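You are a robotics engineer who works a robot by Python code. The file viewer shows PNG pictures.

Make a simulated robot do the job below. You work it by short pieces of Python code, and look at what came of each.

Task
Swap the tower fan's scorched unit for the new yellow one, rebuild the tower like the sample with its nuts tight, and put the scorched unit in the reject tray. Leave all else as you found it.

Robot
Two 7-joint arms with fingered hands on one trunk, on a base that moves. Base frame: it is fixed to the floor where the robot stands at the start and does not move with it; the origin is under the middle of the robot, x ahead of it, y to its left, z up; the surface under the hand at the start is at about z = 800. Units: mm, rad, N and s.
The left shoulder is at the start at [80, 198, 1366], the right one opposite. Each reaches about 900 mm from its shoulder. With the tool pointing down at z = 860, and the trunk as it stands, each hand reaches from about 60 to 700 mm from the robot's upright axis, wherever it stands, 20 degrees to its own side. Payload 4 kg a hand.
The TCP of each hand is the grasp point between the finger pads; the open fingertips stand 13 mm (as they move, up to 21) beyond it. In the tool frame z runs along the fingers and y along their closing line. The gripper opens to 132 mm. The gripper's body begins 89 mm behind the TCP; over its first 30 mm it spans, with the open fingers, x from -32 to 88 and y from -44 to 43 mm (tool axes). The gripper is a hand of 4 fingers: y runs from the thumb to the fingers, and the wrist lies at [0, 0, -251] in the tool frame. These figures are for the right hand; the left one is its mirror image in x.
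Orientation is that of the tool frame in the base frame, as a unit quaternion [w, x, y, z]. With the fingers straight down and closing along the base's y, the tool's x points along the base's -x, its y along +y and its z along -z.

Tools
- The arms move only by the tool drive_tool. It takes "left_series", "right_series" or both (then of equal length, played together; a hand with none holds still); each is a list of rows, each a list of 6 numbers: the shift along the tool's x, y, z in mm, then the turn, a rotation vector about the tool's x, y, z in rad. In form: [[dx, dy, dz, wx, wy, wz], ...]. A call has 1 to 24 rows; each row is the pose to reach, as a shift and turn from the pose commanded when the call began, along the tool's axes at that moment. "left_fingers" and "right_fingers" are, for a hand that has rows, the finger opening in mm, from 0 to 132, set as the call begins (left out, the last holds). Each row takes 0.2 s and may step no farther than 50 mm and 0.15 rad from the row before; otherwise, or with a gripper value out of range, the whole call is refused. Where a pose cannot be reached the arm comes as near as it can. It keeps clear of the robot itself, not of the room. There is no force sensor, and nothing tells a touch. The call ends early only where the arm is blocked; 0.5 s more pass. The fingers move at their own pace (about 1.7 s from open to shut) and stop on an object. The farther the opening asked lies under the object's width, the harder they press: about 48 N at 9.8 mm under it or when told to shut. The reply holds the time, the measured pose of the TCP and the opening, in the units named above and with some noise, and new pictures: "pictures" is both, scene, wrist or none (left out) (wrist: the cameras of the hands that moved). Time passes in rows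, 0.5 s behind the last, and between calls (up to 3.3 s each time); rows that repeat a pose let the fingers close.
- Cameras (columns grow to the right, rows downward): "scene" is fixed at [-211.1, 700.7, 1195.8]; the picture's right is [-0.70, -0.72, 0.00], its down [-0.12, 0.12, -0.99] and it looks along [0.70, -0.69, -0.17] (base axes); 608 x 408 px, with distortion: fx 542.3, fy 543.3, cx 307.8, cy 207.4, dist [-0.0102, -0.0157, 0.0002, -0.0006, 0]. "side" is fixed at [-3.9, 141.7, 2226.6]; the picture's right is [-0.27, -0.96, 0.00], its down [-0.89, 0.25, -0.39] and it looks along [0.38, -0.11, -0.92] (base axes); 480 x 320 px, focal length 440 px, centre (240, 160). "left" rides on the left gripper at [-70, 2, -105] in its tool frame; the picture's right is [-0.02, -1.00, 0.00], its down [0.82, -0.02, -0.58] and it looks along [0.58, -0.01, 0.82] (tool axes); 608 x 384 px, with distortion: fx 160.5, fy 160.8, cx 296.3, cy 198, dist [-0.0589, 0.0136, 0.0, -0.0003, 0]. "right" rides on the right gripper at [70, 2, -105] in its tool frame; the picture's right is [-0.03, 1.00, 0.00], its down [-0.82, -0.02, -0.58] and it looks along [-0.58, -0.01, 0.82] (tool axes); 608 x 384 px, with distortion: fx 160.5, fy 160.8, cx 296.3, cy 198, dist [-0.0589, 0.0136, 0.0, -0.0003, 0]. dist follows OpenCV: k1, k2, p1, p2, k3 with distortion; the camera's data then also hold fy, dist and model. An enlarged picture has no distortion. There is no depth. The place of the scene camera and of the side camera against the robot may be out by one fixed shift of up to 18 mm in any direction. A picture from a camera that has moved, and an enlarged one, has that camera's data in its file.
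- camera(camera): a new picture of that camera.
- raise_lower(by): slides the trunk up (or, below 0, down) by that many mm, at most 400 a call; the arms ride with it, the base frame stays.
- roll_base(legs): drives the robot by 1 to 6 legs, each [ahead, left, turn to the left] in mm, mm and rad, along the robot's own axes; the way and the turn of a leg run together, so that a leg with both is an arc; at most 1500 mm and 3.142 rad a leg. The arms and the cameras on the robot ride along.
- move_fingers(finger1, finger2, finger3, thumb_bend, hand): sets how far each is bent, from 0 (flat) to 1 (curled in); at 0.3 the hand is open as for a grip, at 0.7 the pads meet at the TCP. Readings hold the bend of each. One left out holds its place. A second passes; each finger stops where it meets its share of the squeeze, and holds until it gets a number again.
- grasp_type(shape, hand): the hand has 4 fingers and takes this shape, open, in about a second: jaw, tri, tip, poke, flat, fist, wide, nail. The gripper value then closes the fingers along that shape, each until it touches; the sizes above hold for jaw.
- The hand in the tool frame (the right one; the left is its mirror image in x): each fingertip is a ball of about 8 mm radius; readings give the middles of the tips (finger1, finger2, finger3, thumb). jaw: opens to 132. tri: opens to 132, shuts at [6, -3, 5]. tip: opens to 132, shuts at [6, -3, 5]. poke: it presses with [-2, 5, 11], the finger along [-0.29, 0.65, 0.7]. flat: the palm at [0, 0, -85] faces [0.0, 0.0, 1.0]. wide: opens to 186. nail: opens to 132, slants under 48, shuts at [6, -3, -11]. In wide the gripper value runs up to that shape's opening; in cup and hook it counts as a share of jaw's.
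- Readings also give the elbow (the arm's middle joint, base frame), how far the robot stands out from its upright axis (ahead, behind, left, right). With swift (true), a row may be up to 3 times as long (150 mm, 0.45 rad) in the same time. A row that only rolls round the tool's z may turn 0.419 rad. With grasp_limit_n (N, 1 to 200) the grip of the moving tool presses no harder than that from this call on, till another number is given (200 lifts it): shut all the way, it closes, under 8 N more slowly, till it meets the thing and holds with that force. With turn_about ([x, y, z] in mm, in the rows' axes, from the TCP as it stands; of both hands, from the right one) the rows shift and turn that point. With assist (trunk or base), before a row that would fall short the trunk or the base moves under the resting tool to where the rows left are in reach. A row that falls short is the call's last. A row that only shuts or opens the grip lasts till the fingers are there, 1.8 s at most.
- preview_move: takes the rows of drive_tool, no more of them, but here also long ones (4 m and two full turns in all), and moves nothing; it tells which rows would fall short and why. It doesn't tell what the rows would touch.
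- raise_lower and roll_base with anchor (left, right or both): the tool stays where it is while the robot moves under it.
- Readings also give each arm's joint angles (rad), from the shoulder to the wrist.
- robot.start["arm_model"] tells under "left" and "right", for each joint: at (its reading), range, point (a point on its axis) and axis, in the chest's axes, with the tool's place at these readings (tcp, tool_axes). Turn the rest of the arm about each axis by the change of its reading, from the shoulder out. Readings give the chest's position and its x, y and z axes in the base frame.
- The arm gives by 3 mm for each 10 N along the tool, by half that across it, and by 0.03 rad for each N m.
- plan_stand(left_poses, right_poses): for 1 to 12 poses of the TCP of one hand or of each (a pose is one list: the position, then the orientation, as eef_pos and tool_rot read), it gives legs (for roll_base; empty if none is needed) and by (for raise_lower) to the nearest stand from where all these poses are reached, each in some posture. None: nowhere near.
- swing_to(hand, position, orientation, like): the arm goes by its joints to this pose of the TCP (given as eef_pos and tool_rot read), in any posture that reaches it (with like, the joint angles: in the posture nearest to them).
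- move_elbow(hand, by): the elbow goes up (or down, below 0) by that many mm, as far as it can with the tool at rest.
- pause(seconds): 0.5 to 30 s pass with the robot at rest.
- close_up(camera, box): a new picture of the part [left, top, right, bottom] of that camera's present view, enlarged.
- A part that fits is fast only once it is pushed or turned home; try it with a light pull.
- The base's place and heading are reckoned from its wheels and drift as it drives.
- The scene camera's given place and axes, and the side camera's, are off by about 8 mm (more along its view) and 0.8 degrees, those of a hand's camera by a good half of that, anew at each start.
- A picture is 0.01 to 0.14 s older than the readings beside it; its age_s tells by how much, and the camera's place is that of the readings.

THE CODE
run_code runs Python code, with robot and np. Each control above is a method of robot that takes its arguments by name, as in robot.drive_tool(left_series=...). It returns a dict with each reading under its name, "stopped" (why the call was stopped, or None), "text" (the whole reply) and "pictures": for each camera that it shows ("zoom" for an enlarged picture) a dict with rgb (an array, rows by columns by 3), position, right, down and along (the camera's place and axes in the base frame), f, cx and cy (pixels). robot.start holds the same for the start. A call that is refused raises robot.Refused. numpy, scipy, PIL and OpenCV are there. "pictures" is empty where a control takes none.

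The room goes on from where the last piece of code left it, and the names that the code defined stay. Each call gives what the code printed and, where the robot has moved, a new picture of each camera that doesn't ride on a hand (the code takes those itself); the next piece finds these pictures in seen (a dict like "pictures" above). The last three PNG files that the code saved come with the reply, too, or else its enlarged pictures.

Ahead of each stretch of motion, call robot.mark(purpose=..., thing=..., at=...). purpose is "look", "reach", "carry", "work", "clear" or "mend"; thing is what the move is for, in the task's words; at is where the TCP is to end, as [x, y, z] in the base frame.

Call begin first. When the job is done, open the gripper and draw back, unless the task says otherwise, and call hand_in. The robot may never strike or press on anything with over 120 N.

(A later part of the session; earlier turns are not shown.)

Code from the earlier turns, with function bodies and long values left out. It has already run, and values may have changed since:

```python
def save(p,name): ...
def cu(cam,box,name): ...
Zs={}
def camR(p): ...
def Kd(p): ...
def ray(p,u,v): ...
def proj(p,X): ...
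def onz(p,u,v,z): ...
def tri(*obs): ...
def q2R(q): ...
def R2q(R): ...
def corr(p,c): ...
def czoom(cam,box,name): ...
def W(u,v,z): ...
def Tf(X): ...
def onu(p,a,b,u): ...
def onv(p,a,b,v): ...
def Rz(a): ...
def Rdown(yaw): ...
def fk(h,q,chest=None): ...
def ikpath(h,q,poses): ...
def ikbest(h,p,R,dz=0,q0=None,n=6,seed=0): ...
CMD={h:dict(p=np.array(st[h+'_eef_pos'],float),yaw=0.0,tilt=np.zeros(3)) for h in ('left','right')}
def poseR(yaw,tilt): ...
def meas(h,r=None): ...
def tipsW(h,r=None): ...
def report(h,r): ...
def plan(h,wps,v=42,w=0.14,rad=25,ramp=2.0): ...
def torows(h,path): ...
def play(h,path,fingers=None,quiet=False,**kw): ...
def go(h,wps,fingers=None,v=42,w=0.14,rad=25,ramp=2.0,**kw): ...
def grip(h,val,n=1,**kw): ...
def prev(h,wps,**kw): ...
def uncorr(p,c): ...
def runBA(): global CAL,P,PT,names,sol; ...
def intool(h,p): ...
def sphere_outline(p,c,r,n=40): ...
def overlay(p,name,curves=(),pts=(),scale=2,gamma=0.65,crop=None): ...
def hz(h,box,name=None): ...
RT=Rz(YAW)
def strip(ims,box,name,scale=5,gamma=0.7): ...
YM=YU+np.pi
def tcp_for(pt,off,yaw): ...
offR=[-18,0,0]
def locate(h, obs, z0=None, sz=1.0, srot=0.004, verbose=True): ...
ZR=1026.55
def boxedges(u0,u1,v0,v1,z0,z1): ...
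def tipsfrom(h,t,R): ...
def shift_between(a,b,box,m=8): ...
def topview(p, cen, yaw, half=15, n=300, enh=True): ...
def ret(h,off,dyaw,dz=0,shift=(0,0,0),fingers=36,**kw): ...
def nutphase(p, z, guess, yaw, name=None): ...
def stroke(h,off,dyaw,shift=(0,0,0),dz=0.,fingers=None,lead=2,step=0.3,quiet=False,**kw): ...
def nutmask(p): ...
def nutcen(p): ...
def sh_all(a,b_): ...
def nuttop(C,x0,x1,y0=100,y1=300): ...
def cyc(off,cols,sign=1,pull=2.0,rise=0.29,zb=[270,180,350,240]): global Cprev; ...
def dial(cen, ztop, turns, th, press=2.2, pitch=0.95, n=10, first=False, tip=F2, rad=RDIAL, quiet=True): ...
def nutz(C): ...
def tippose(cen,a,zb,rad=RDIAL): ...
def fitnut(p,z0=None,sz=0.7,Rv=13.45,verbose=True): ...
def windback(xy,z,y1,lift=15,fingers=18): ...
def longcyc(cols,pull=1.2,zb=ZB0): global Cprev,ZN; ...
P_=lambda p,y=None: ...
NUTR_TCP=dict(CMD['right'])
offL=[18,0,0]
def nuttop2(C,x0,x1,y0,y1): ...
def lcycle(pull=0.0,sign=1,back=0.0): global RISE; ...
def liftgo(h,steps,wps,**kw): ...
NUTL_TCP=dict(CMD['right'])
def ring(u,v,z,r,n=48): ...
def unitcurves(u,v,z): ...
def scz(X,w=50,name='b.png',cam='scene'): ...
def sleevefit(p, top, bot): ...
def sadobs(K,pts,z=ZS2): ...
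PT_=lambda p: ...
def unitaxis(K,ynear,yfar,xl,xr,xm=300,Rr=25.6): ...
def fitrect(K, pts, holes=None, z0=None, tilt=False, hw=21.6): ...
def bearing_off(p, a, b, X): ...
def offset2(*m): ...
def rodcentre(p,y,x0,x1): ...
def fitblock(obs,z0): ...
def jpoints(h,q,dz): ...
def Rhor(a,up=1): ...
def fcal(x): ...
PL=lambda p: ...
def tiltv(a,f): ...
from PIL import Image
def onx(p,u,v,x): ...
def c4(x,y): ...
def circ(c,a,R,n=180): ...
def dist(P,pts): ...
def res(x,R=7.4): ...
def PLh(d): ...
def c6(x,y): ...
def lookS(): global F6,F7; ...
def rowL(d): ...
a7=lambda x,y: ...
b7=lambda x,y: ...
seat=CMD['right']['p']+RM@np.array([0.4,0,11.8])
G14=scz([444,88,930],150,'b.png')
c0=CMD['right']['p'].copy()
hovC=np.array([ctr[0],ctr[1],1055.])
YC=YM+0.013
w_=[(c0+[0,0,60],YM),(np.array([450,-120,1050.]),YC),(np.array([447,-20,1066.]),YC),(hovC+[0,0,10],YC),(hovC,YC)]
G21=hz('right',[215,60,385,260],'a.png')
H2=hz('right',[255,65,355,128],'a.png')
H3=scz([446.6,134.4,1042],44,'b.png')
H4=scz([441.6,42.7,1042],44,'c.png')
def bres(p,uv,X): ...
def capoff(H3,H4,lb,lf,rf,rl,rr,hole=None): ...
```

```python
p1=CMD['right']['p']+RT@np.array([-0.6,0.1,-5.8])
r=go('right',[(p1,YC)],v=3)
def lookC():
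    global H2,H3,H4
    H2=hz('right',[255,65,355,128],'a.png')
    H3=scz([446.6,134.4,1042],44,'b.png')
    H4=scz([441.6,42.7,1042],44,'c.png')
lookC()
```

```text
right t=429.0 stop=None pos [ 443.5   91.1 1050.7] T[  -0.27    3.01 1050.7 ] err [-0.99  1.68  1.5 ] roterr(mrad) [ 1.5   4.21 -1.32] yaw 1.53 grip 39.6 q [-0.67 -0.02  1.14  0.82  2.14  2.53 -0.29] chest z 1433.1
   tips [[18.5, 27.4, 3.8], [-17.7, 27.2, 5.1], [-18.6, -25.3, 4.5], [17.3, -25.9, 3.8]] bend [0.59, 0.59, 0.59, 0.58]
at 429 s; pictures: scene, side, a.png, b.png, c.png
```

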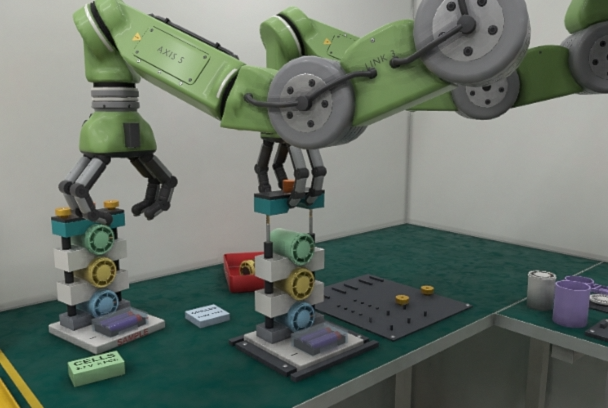

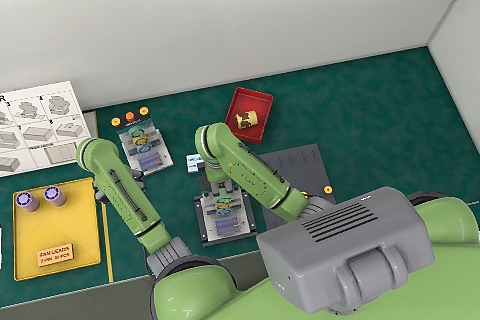

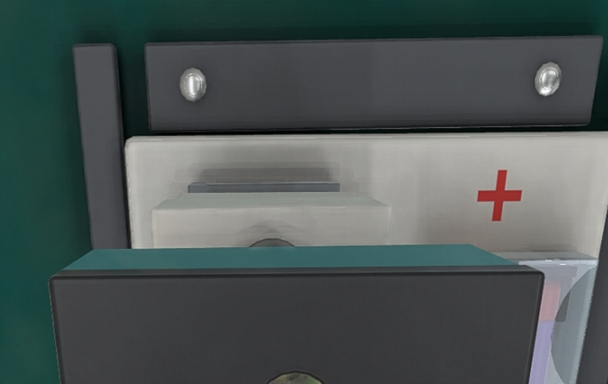

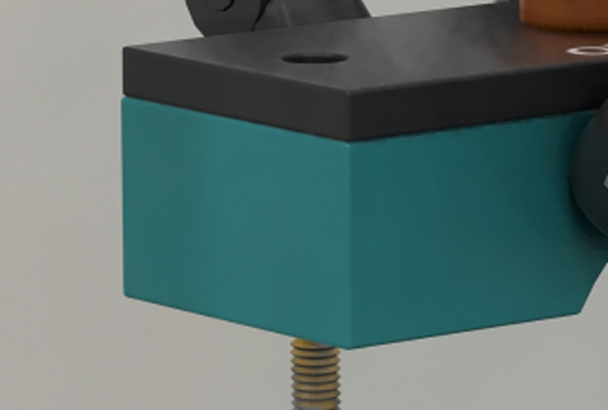

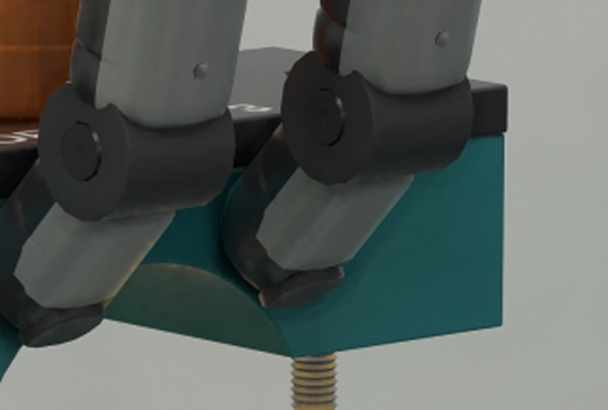

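```python
o_=capoff(H3,H4,(124.5,296),(350.5,349),(502,326),(316,330),(314,329),(314,58))
print(onz(H2,153,210,94.3),onz(H2,391,206,94.3))
print('z',onu(H3,350.5,349,-21.65),onu(H4,502,326,-21.65))
```

```text
left back 0.25 [0.59 0.81]
left front 0.13 [0.61 0.79]
right front -0.01 [0.69 0.73]
hole -0.13 [0.61 0.79]
rod res 0.07923341026045906 -0.24963090237334196
[ 58.09 -20.54  94.3 ] [57.8  22.34 94.3 ]
z [ -21.65   57.66 1029.18] [ -21.65  -57.76 1028.44]
at 429 s; pictures: none, as the robot has not moved
```

```python
p1=CMD['right']['p'].copy()
path=[P_(p1+[0,0,-d],YC) for d in (1,2.5,4.5,7,10,14,18,22,25,27.5,30,33,36)]
r=play('right',path)
G23=hz('right',[215,60,385,260],'a.png')
G24=scz([444,88,1000],100,'b.png')
```

```text
right t=432.5 stop=None pos [ 443.4   89.7 1014. ] T[  -0.29    1.6  1014.  ] err [-1.09  0.28  0.8 ] roterr(mrad) [ 0.06  2.83 -4.15] yaw 1.53 grip 39.6 q [-0.67 -0.01  1.02  0.88  2.22  2.42 -0.21] chest z 1433.1
   tips [[18.5, 27.4, 3.8], [-17.7, 27.2, 5.1], [-18.6, -25.3, 4.5], [17.3, -25.9, 3.8]] bend [0.59, 0.59, 0.59, 0.58]
at 433 s; pictures: scene, side, a.png, b.png
```

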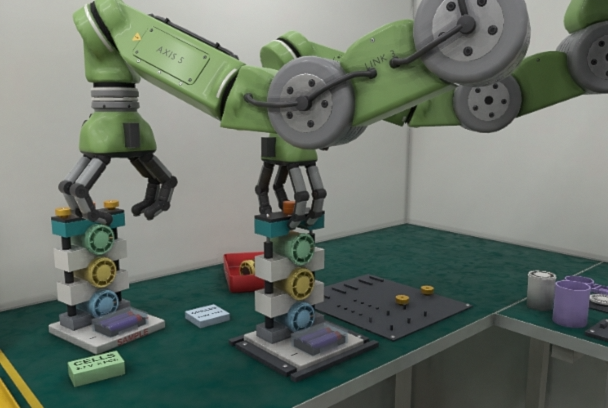

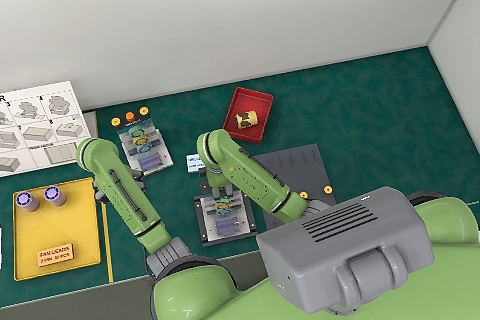

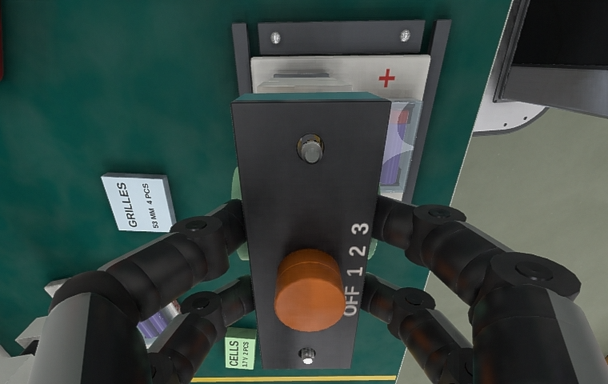

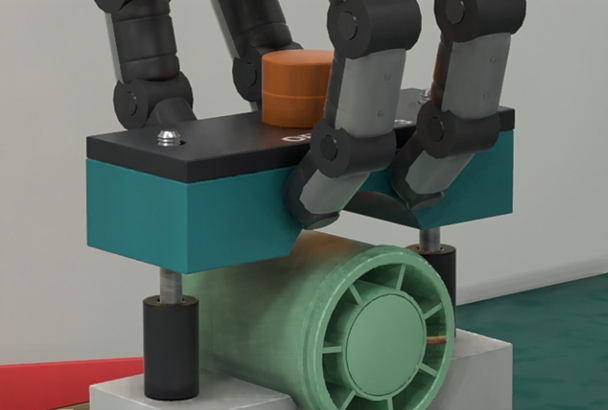

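```python
p1=CMD['right']['p'].copy()
r=go('right',[(p1+[0,-0.2,-11.3],YC)],v=3.5)
G25=hz('right',[215,60,385,260],'a.png')
G26=scz([444,88,1000],100,'b.png')
print(onu(G26,189,309,-21.65))
```

```text
right t=434.0 stop=None pos [ 443.6   90.4 1003.1] T[  -0.13    2.31 1003.1 ] err [-0.89  1.18  1.2 ] roterr(mrad) [ 0.06  2.83 -1.32] yaw 1.53 grip 39.6 q [-0.67 -0.01  0.98  0.9   2.25  2.38 -0.18] chest z 1432.5
   tips [[18.5, 27.4, 3.8], [-17.7, 27.2, 5.1], [-18.6, -25.3, 4.5], [18.9, -25.5, 4.4]] bend [0.59, 0.59, 0.59, 0.58]
[-21.65  56.87 984.16]
at 434 s; pictures: scene, side, a.png, b.png
```

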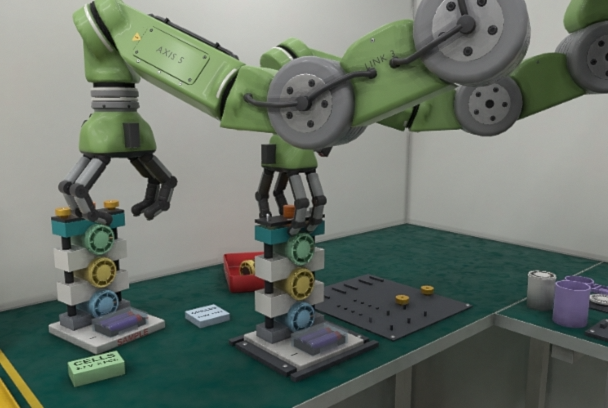

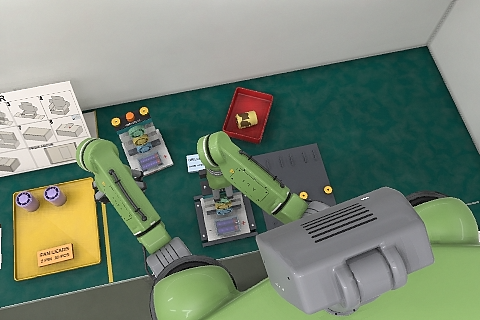

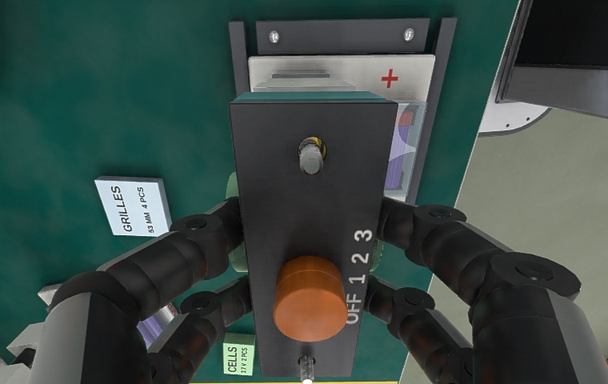

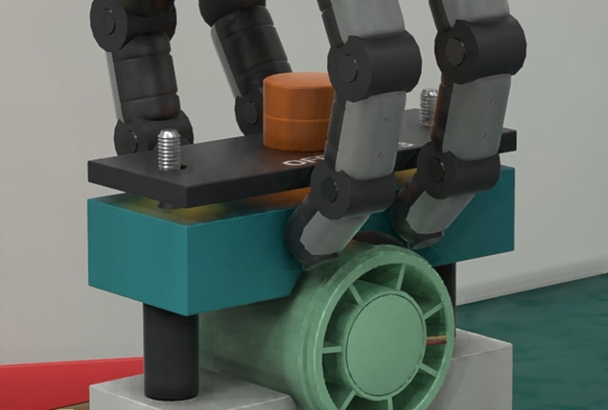

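```python
H1=hz('right',[272,115,332,165],'a.png')
H3=scz([446.6,134.4,1010],44,'b.png')
H4=scz([441.6,42.7,1010],44,'c.png')
x5=fitrect(G25,[(230,103),(397.5,101),(261,377),(355.5,376.5)],[(313,151),(307,361)],tilt=True)
```

```text
centre [  1.09   1.1  -13.57] rot mrad [  0.97 -14.14  12.7 ] res [-0.4  0.3  0.5  0.7  1.5  0.1 -2.4  0.1 -0.3 -1.5  1.1  0.4]
at 434 s; pictures: a.png, b.png, c.png
```

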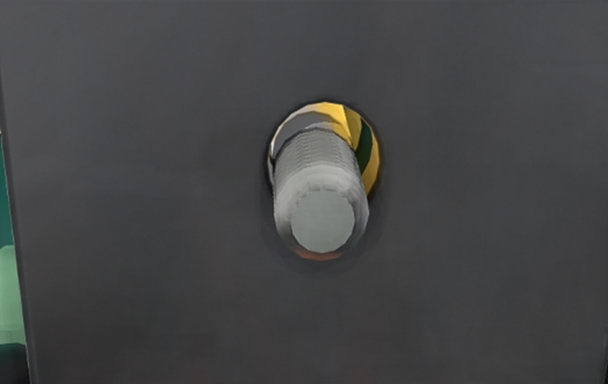

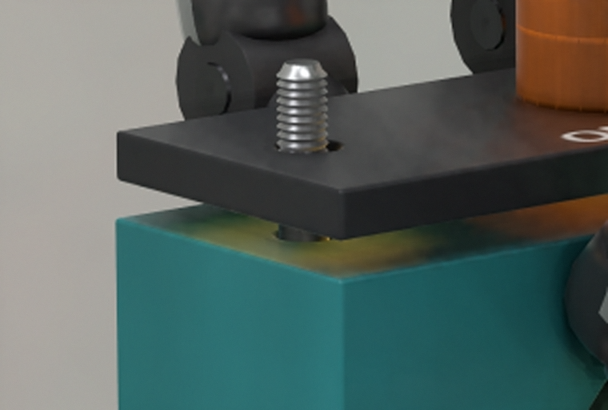

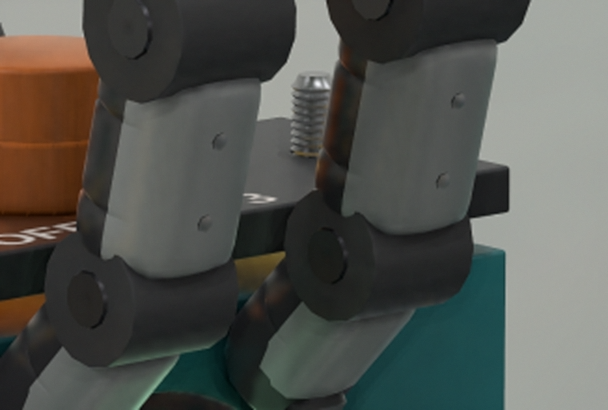

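```python
o_=capoff(H3,H4,(117,222),(343.5,280),(504,252),(302,66),(312,76),(309,148))
p1=CMD['right']['p'].copy(); CAPSEAT=p1.copy()
robot.mark(purpose='mend',thing='switch plate',at=[float(x) for x in p1])
d=RT@np.array([0.5,0.7,0])
path=[P_(p1+k,YC) for k in ([0,0,2],[0,0,4.5],[0,0,6.2],d*0.6+[0,0,6.5],d+[0,0,6.5])]
r=play('right',path)
H1=hz('right',[272,115,332,165],'a.png')
H3=scz([446.6,134.4,1010],44,'b.png')
H5=hz('right',[275,222,320,252],'c.png')
```

```text
left back -0.43 [0.59 0.81]
left front -0.38 [0.61 0.79]
right front -0.9 [0.69 0.73]
hole -0.7 [0.61 0.79]
rod res 0.14719115043961942 -0.012047084010648926
right t=435.3 stop=None pos [ 444.8   90.7 1008.7] T[   1.05    2.68 1008.7 ] err [-0.23  0.81  0.3 ] roterr(mrad) [ 0.06  2.83 -4.15] yaw 1.53 grip 39.6 q [-0.67 -0.01  1.    0.89  2.23  2.4  -0.2 ] chest z 1432.5
   tips [[18.5, 27.4, 3.8], [-17.7, 27.2, 5.1], [-18.6, -25.3, 4.5], [18.9, -25.5, 4.4]] bend [0.59, 0.59, 0.59, 0.58]
at 435 s; pictures: scene, side, a.png, b.png, c.png
```

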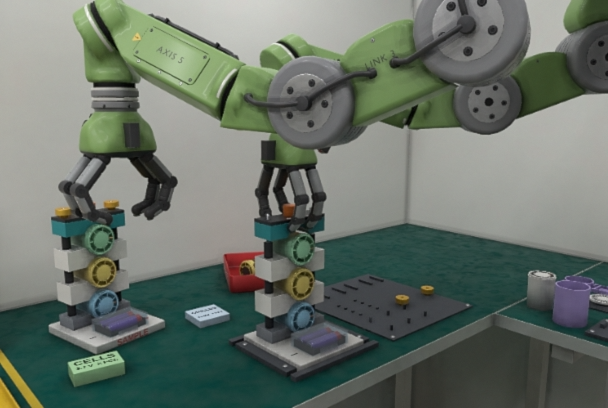

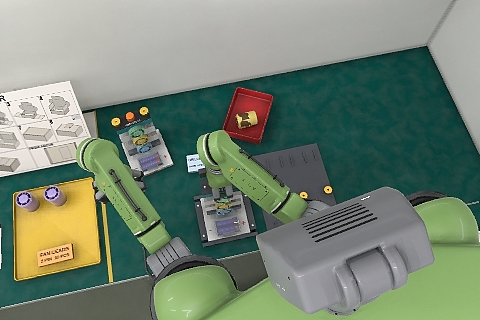

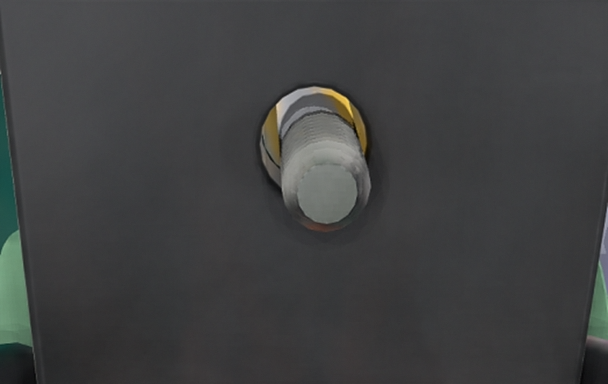

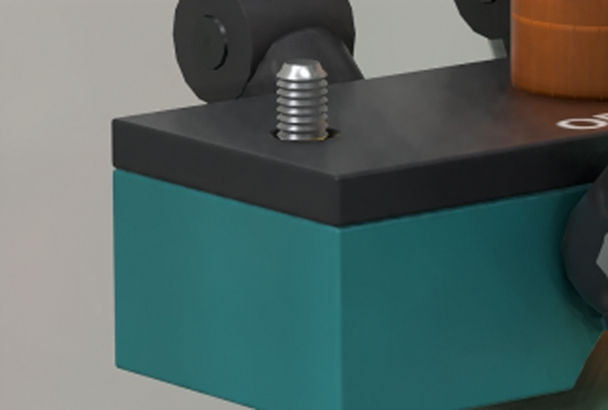

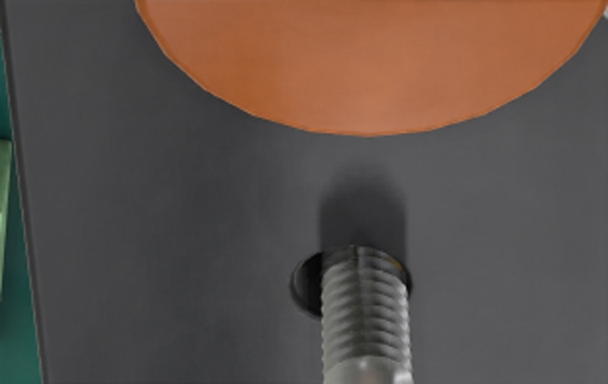

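```python
H6=hz('right',[275,226,320,256])
Image.fromarray(H1['rgb']).crop((240,70,400,250)).resize((960,1080),Image.LANCZOS).save('a.png')
save(H6,'b.png')
print('plate top z',onu(H3,338,177,-21.65), 'tip', onu(H3,302,65,0))
print('near hole',onz(H1,314,144,-9.6),'tip',onz(H1,327,193,-9.6-9.3))
print('far hole',onz(H5,351,283,-8.3))
H4=scz([441.6,42.7,1010],44,'c.png')
```

```text
plate top z [ -21.65   57.73 1018.18] tip [   0.     46.08 1026.35]
near hole [46.87  0.99 -9.6 ] tip [ 46.01   1.51 -18.9 ]
far hole [-45.91  -0.51  -8.3 ]
at 435 s; pictures: a.png, b.png, c.png
```

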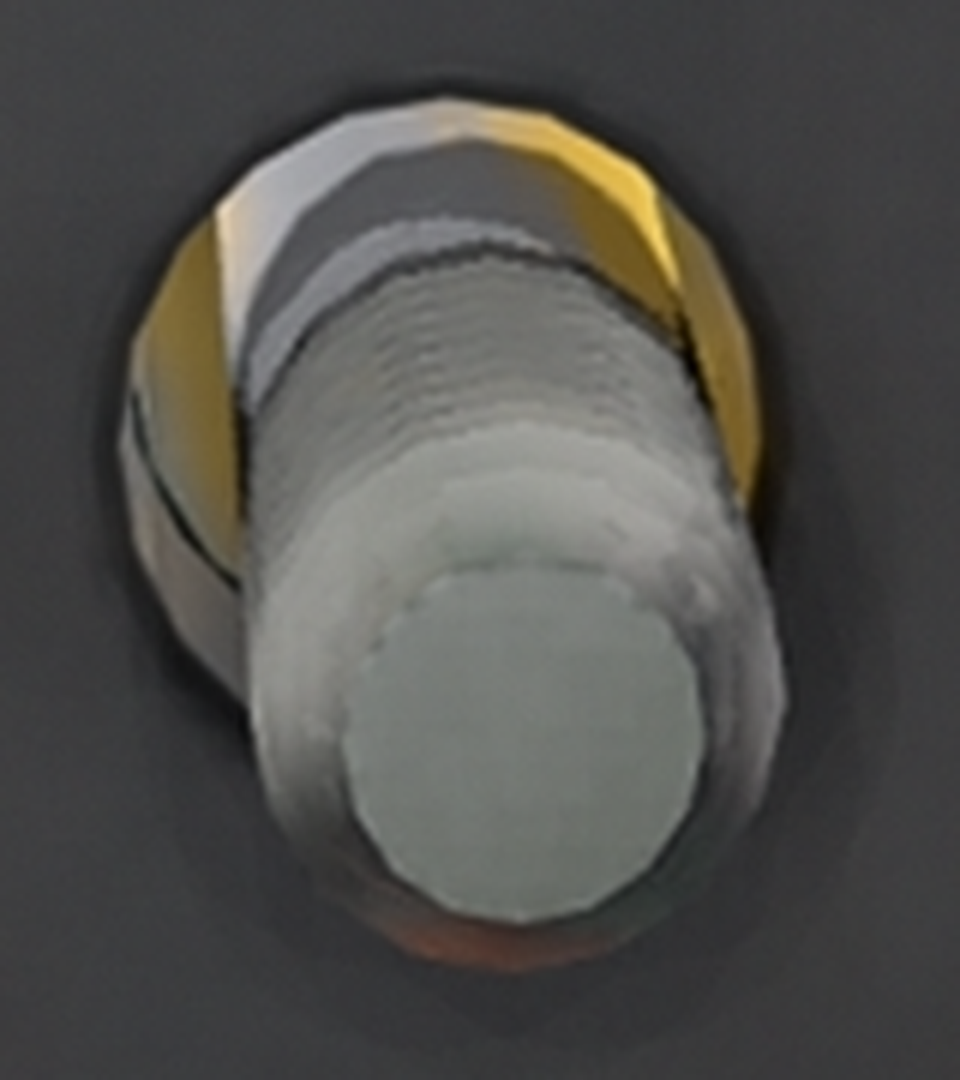

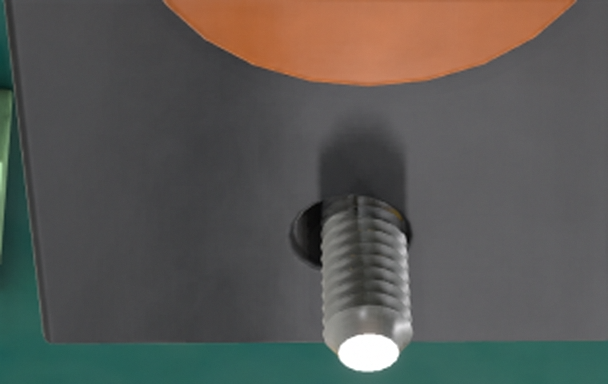

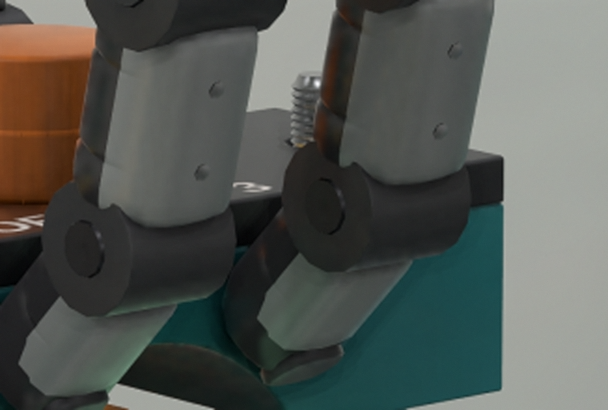

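```python
print('far tip',onz(H6,368,352,-8.3-8.3),'far hole',onz(H6,351,232,-8.3))
p2=CMD['right']['p'].copy()
d=RT@np.array([-0.5,1.0,0])
r=play('right',[P_(p2+d*0.6,YC),P_(p2+d,YC)])
def lookP():
    global H1,H3,H6
    H1=hz('right',[272,115,332,165],'a.png')
    H6=hz('right',[275,226,320,256],'b.png')
    H3=scz([446.6,134.4,1010],44,'c.png')
lookP()
```

```text
far tip [-47.8    0.43 -16.6 ] far hole [-45.94  -0.49  -8.3 ]
right t=435.7 stop=None pos [ 443.5   90.8 1010.6] T[  -0.25    2.71 1010.6 ] err [-1.08 -0.12  2.2 ] roterr(mrad) [ 0.06  2.83 -1.32] yaw 1.53 grip 39.6 q [-0.67 -0.    1.    0.89  2.23  2.4  -0.2 ] chest z 1432.6
   tips [[18.5, 27.4, 3.8], [-17.7, 27.2, 5.1], [-18.6, -25.3, 4.5], [18.9, -25.5, 4.4]] bend [0.59, 0.59, 0.59, 0.58]
at 436 s; pictures: scene, side, a.png, b.png, c.png
```

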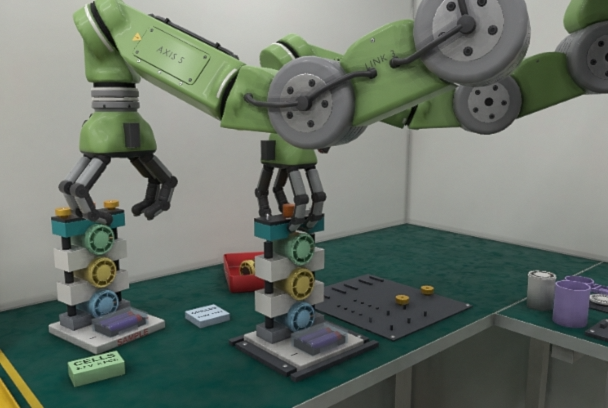

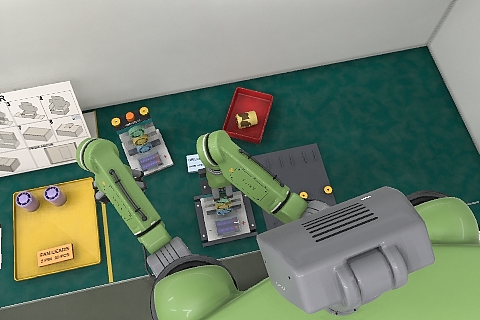

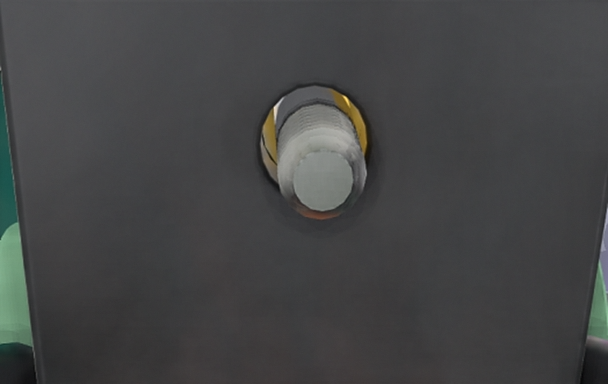

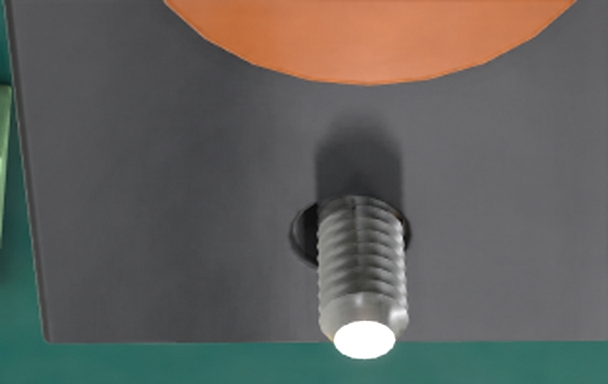

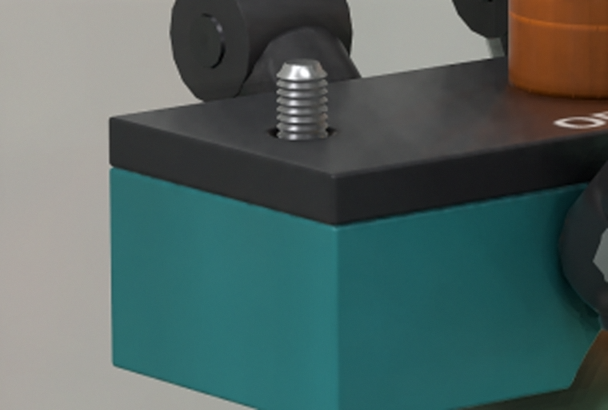

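```python
print('near hole',onz(H1,314,143,-9.6),'tip',onz(H1,323,181,-9.6-8.2))
print('far tip',onz(H6,364.5,340,-8.3-8.2),'far hole',onz(H6,351,232,-8.3))
```

```text
near hole [46.93  0.99 -9.6 ] tip [ 46.48   1.29 -17.8 ]
far tip [-46.65   0.2  -16.5 ] far hole [-45.94  -0.49  -8.3 ]
at 436 s; pictures: none, as the robot has not moved
```

```python
p2=CMD['right']['p'].copy()
d=RT@np.array([-0.2,0.2,0])
r=play('right',[P_(p2+d+[0,0,-k],YC) for k in (0.6,1.6,3,4.6,6.2,7.3)])
H1=hz('right',[272,115,332,165],'a.png')
G26=scz([444,88,1000],100,'b.png')
H3=scz([446.6,134.4,1000],44,'c.png')
```

```text
right t=437.3 stop=None pos [ 442.7   90.9 1002.9] T[  -1.06    2.76 1002.9 ] err [-1.69 -0.23  1.8 ] roterr(mrad) [ 0.06  2.83 -1.32] yaw 1.53 grip 39.6 q [-0.67 -0.    0.97  0.9   2.25  2.38 -0.18] chest z 1432.7
   tips [[18.5, 27.4, 3.8], [-17.7, 27.2, 5.1], [-18.6, -25.3, 4.5], [18.9, -25.5, 4.4]] bend [0.59, 0.59, 0.59, 0.58]
at 437 s; pictures: scene, side, a.png, b.png, c.png
```

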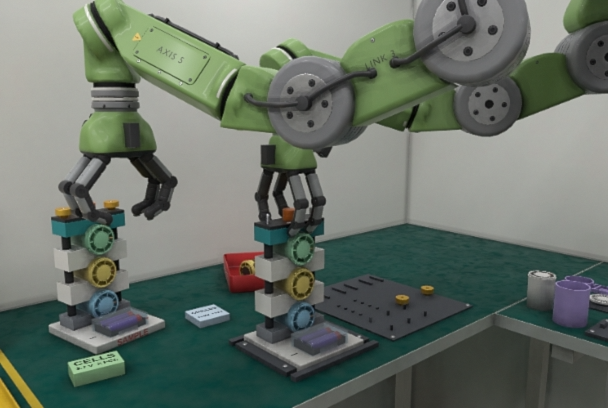

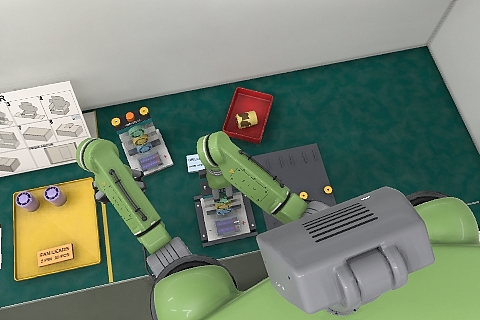

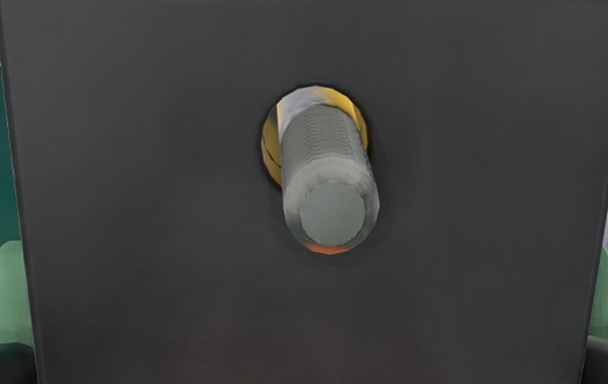

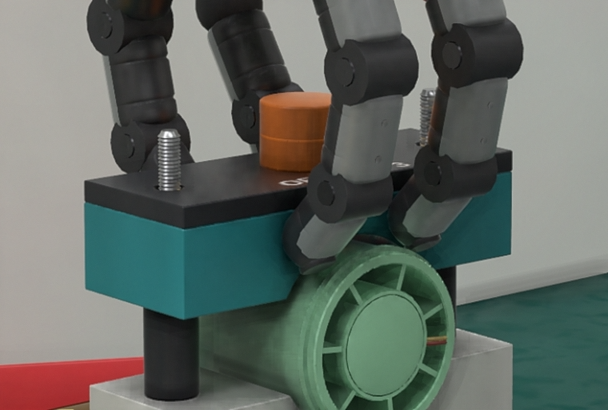

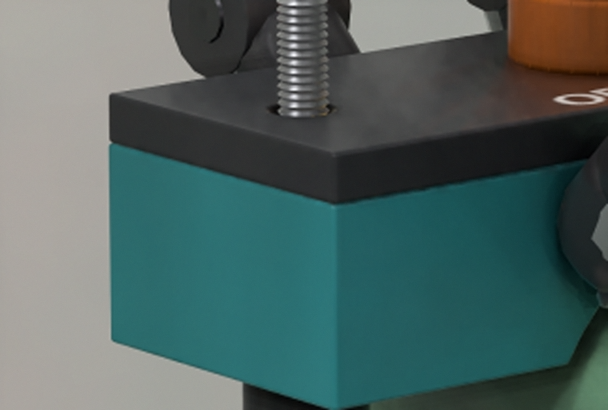

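```python
c0=CMD['right']['p'].copy()
robot.mark(purpose='clear',thing='cap with switch plate',at=[float(c0[0]),float(c0[1]),1050.])
path=np.vstack([[P_(c0+[0,0,0.2],YC),P_(c0+[0,0,0.5],YC),P_(c0+[0,0,1],YC)]])
CMD_save=dict(CMD['right']); CMD['right']=dict(CMD['right'],p=c0+[0,0,1]); rest=plan('right',[(c0+[0,0,48],YC)],v=16,ramp=1.5); CMD['right']=CMD_save
r=play('right',np.vstack([path,rest]),fingers=54)
G27=hz('right',[215,60,385,260],'a.png')
G28=scz([444,88,950],170,'b.png')
print(NUTR_TCP,NUTL_TCP,offR,offL)
```

```text
right t=440.1 stop=None pos [ 442.7   91.8 1050. ] T[  -1.11    3.66 1050.  ] err [-1.69  0.67  0.9 ] roterr(mrad) [ 0.06  2.83 -1.32] yaw 1.53 grip 54.2 q [-0.67 -0.01  1.13  0.83  2.13  2.54 -0.3 ] chest z 1432.6
   tips [[18.2, 35.7, 4.7], [-17.2, 34.5, 4.2], [-17.6, -34.3, 4.4], [18.7, -35.1, 5.2]] bend [0.54, 0.54, 0.54, 0.53]
{'p': array([ 399.03, -285.97,  817.  ]), 'yaw': 1.5166911199830724, 'tilt': array([0., 0., 0.])} {'p': array([ 403.97, -163.03,  819.3 ]), 'yaw': 1.5166911199830724, 'tilt': array([0., 0., 0.])} [-18, 0, 0] [18, 0, 0]
at 440 s; pictures: scene, side, a.png, b.png
```

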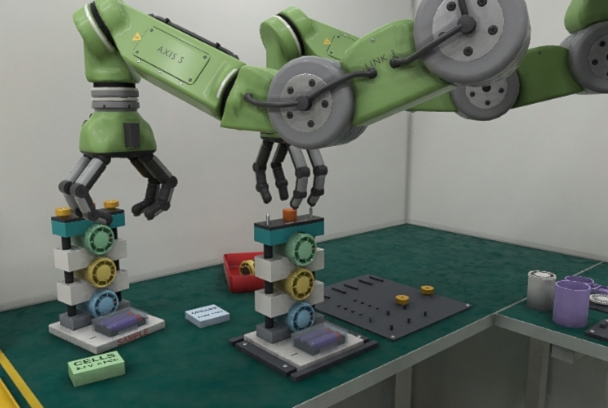

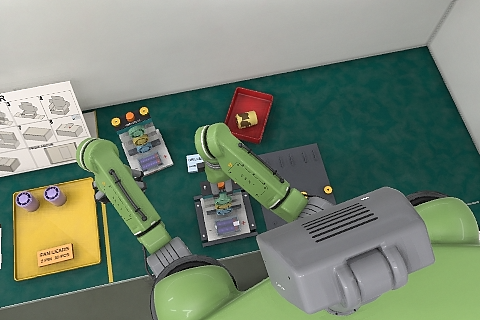

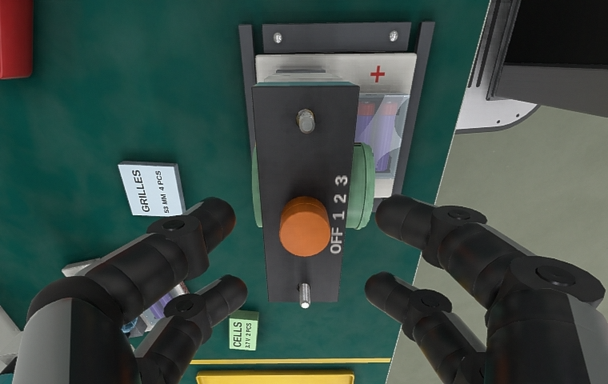

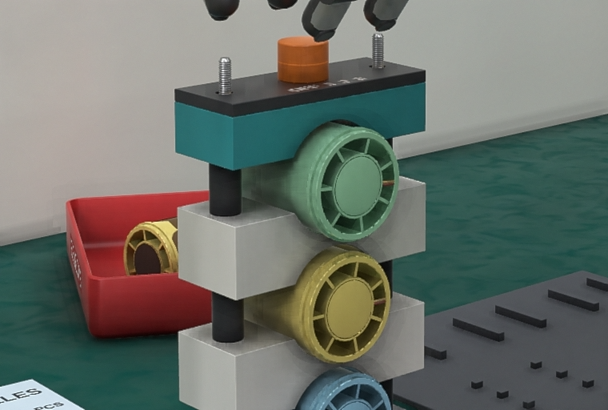

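```python
U1=scz(W(-32,0,967),40,'a.png'); U2=scz(W(-32,0,912),40,'b.png'); U3=scz(W(-32,0,857),40,'c.png')
print(Zs.keys())
```

```text
dict_keys(['top', 'mat', 'stop', 'r1', 'l1', 'r2', 'l2', 'r3', 's3', 'sfR', 'sfL', 'dfR', 'gS', 'gD', 'gL', 'fL', 'fR', 'dfL', 'gR', 'tR', 'cS', 'mS', 'mD', 'mD2', 'bS', 'bD', 'nS', 'L0', 'R0', 'C2', 'C3', 'C4'])
at 440 s; pictures: a.png, b.png, c.png
```

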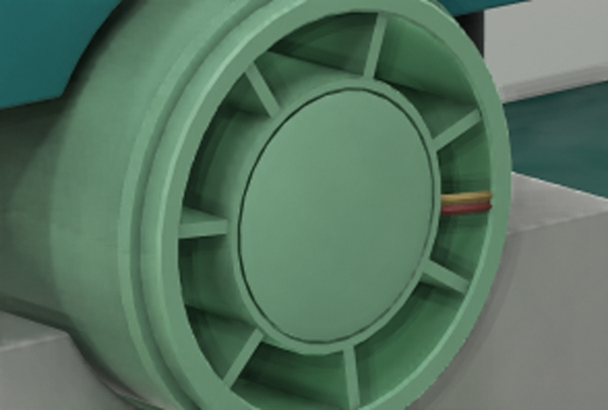

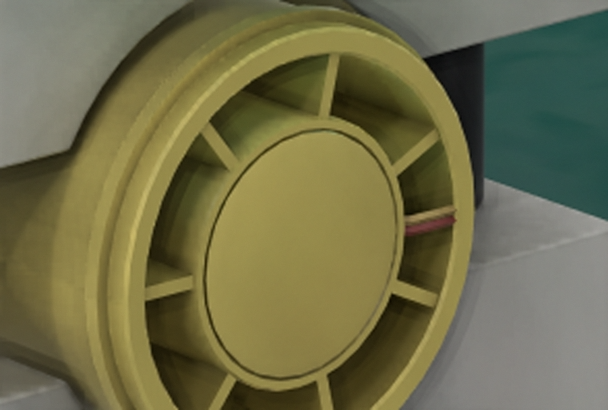

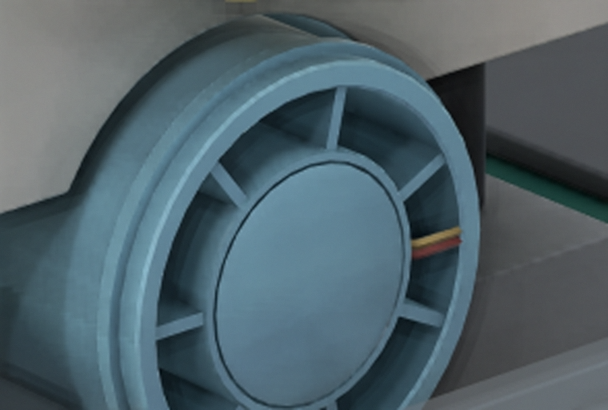

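```python
print('green',onv(U1,336,215,0.3),'yellow',onv(U2,301,253,0.3),'blue',onv(U3,310,284,0.3))
print('green hand cam', unitaxis(G27,143,229,252,376,Rr=24.5))
print(onz(G27,252,185,1049.5-967.5-20),onz(G27,376,185,1049.5-967.5-20), onz(G27,306,124,23))
print('G14',onv(G14,358,137,0.3),onv(G14,353,275,0.3))
print('G28',onv(G28,358,186,0.3),onv(G28,349,309,0.3))
```

```text
green [-38.36   0.3  967.05] yellow [-32.71   0.3  907.25] blue [-34.24   0.3  848.44]
green hand cam (array([ 4.72,  5.35, 72.1 ]), np.float64(62.7764550366617))
[ 10.49 -28.54  62.  ] [ 9.05 40.66 62.  ] [47.49  0.72 23.  ]
G14 [-34.15   0.3  966.25] [-31.08   0.3  907.14]
G28 [-38.51   0.3  966.92] [-32.31   0.3  906.95]
at 440 s; pictures: none, as the robot has not moved
```

```python
tg=seat+[0.4,0,0]
robot.mark(purpose='mend',thing='green unit',at=[float(x) for x in tg])
r=go('right',[(tg+[0,0,25],YM),(tg,YM)],fingers=90,v=11,ramp=3)
G29=hz('right',[205,60,395,260],'a.png')
G30=scz([444,88,980],110,'b.png')
```

```text
right t=442.3 stop=None pos [445.8  88.1 985.9] T[  2.19   0.14 985.9 ] err [ 0.3  -0.42  1.  ] roterr(mrad) [-1.3   4.28  1.75] yaw 1.52 grip 86.5 q [-0.67  0.01  0.91  0.92  2.28  2.33 -0.14] chest z 1432.6
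   tips [[18.1, 52.0, 4.7], [-17.9, 52.1, 5.1], [-16.8, -52.0, 5.3], [18.8, -52.8, 4.6]] bend [0.43, 0.43, 0.43, 0.44]
at 442 s; pictures: scene, side, a.png, b.png
```

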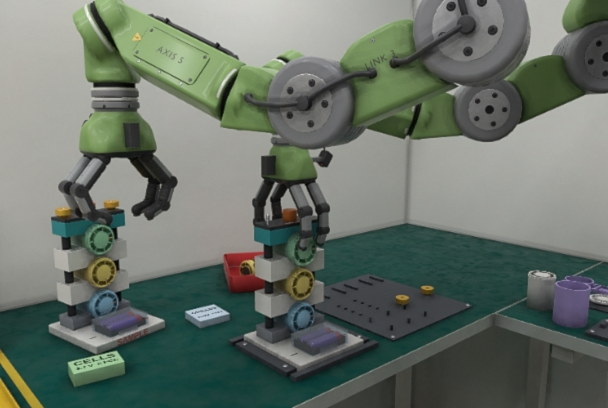

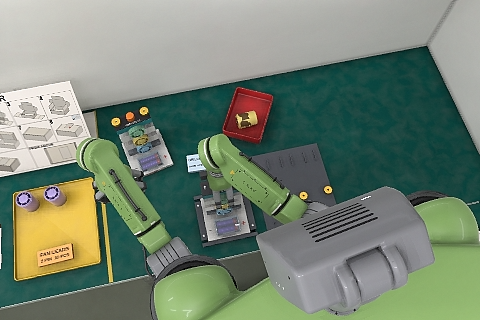

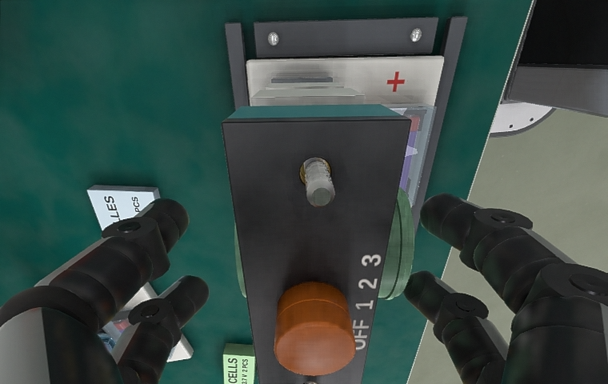

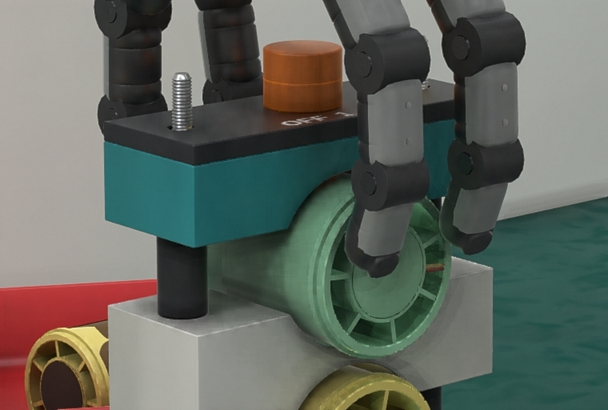

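```python
r=play('right',[P_(CMD['right']['p'],YM)]*5,fingers=56,grasp_limit_n=20)
G31=hz('right',[205,60,395,260],'a.png')
G32=scz([444,88,950],110,'b.png')
U1=scz(W(-32,0,967),40,'c.png')
```

```text
right t=444.2 stop=None pos [445.8  88.  985.8] T[  2.2    0.04 985.8 ] err [ 0.3  -0.52  0.9 ] roterr(mrad) [-1.3   4.28  1.75] yaw 1.52 grip 63.4 q [-0.67  0.01  0.91  0.92  2.28  2.33 -0.14] chest z 1432.6
   tips [[18.1, 36.1, 4.3], [-17.0, 36.9, 3.4], [-18.4, -41.7, 5.1], [18.7, -42.8, 5.2]] bend [0.53, 0.53, 0.5, 0.5]
at 444 s; pictures: scene, side, a.png, b.png, c.png
```

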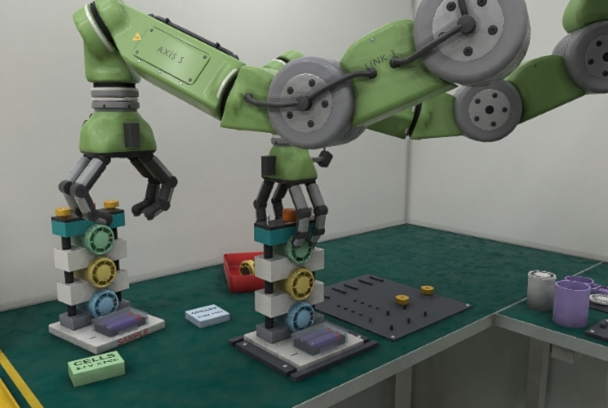

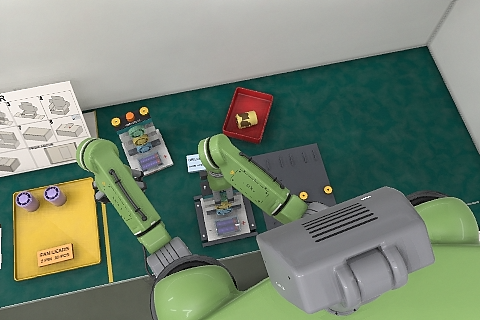

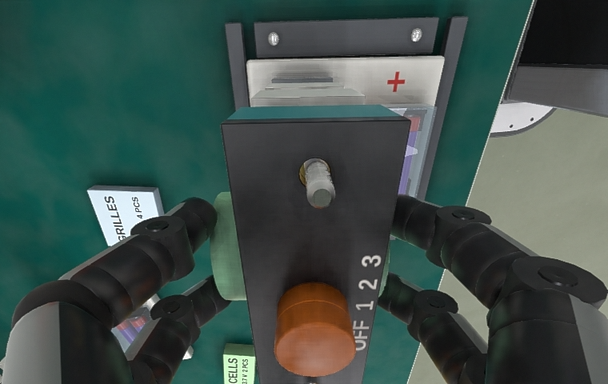

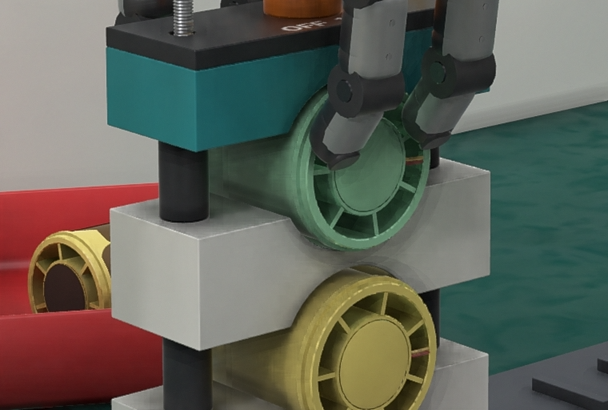

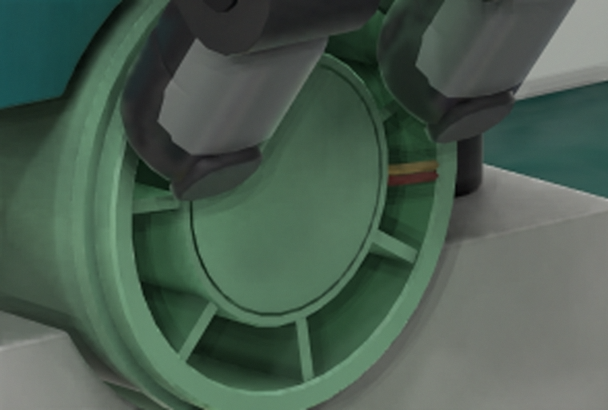

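```python
ug=onv(U1,284.5,186,0.3); print(ug)
du=-33.0-ug[0]
p1=CMD['right']['p'].copy()
r=play('right',[P_(p1+RT@np.array([du*k,0,0]),YM) for k in (0.3,0.65,1.0)])
U1=scz(W(-32,0,967),40,'a.png')
G32=scz([444,88,950],110,'b.png')
```

```text
[-29.98   0.3  968.59]
right t=445.2 stop=None pos [441.8  89.4 986.1] T[ -1.87   1.22 986.1 ] err [-0.69  0.72  1.2 ] roterr(mrad) [-1.3   4.28  1.75] yaw 1.52 grip 63.4 q [-0.67  0.    0.92  0.93  2.28  2.33 -0.14] chest z 1432.6
   tips [[18.1, 36.1, 4.3], [-17.0, 36.9, 3.4], [-18.4, -41.7, 5.1], [18.7, -42.8, 5.2]] bend [0.53, 0.53, 0.5, 0.5]
at 445 s; pictures: scene, side, a.png, b.png
```

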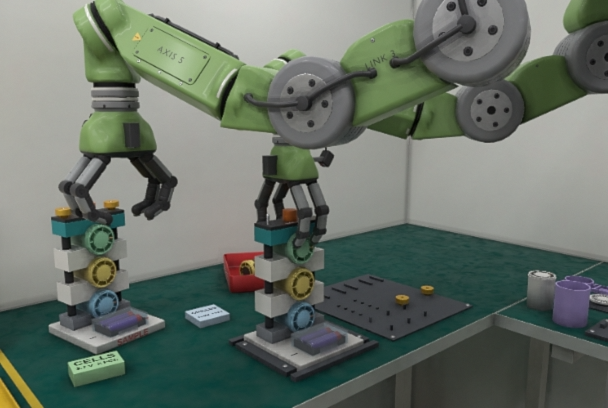

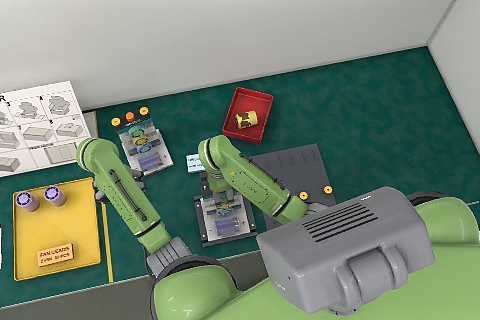

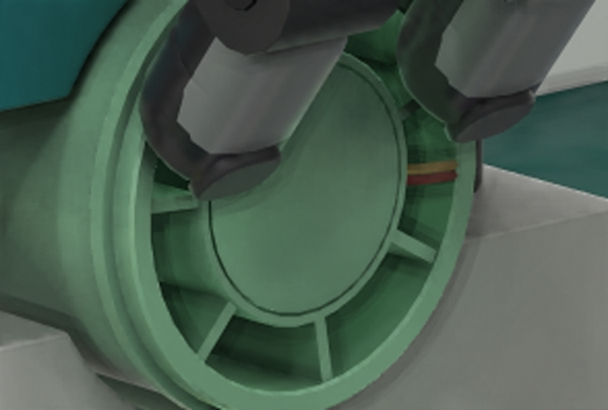

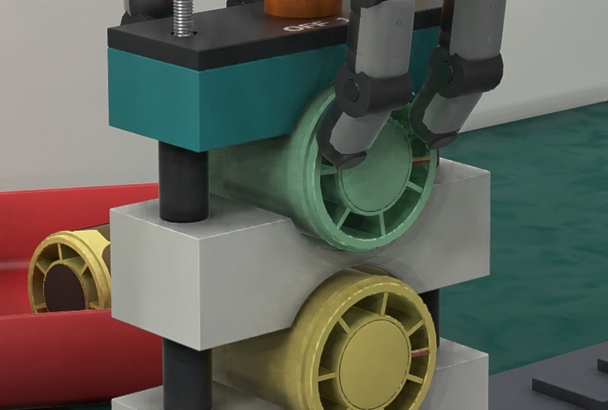

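```python
print(onv(U1,303.5,186,0.3))
p1=CMD['right']['p'].copy()
r=play('right',[P_(p1+[0,0,-0.7],YM),P_(p1+[0,0,-1.3],YM)],quiet=True)
robot.mark(purpose='clear',thing='green unit',at=[float(p1[0]),float(p1[1]),1050.])
r=play('right',[P_(CMD['right']['p'],YM)]*3,fingers=86)
U1=scz(W(-32,0,967),40,'a.png')
G32=scz([444,88,950],110,'b.png')
```

```text
[-33.09   0.3  969.2 ]
right t=447.6 stop=None pos [441.1  89.3 984.3] T[ -2.57   1.08 984.3 ] err [-1.39  0.62  0.7 ] roterr(mrad) [-1.3   4.28  1.75] yaw 1.52 grip 83.1 q [-0.67  0.    0.91  0.93  2.28  2.33 -0.14] chest z 1432.6
   tips [[17.9, 50.9, 4.9], [-17.2, 50.4, 5.3], [-18.3, -51.4, 5.3], [19.3, -50.4, 5.2]] bend [0.44, 0.44, 0.44, 0.45]
at 448 s; pictures: scene, side, a.png, b.png
```

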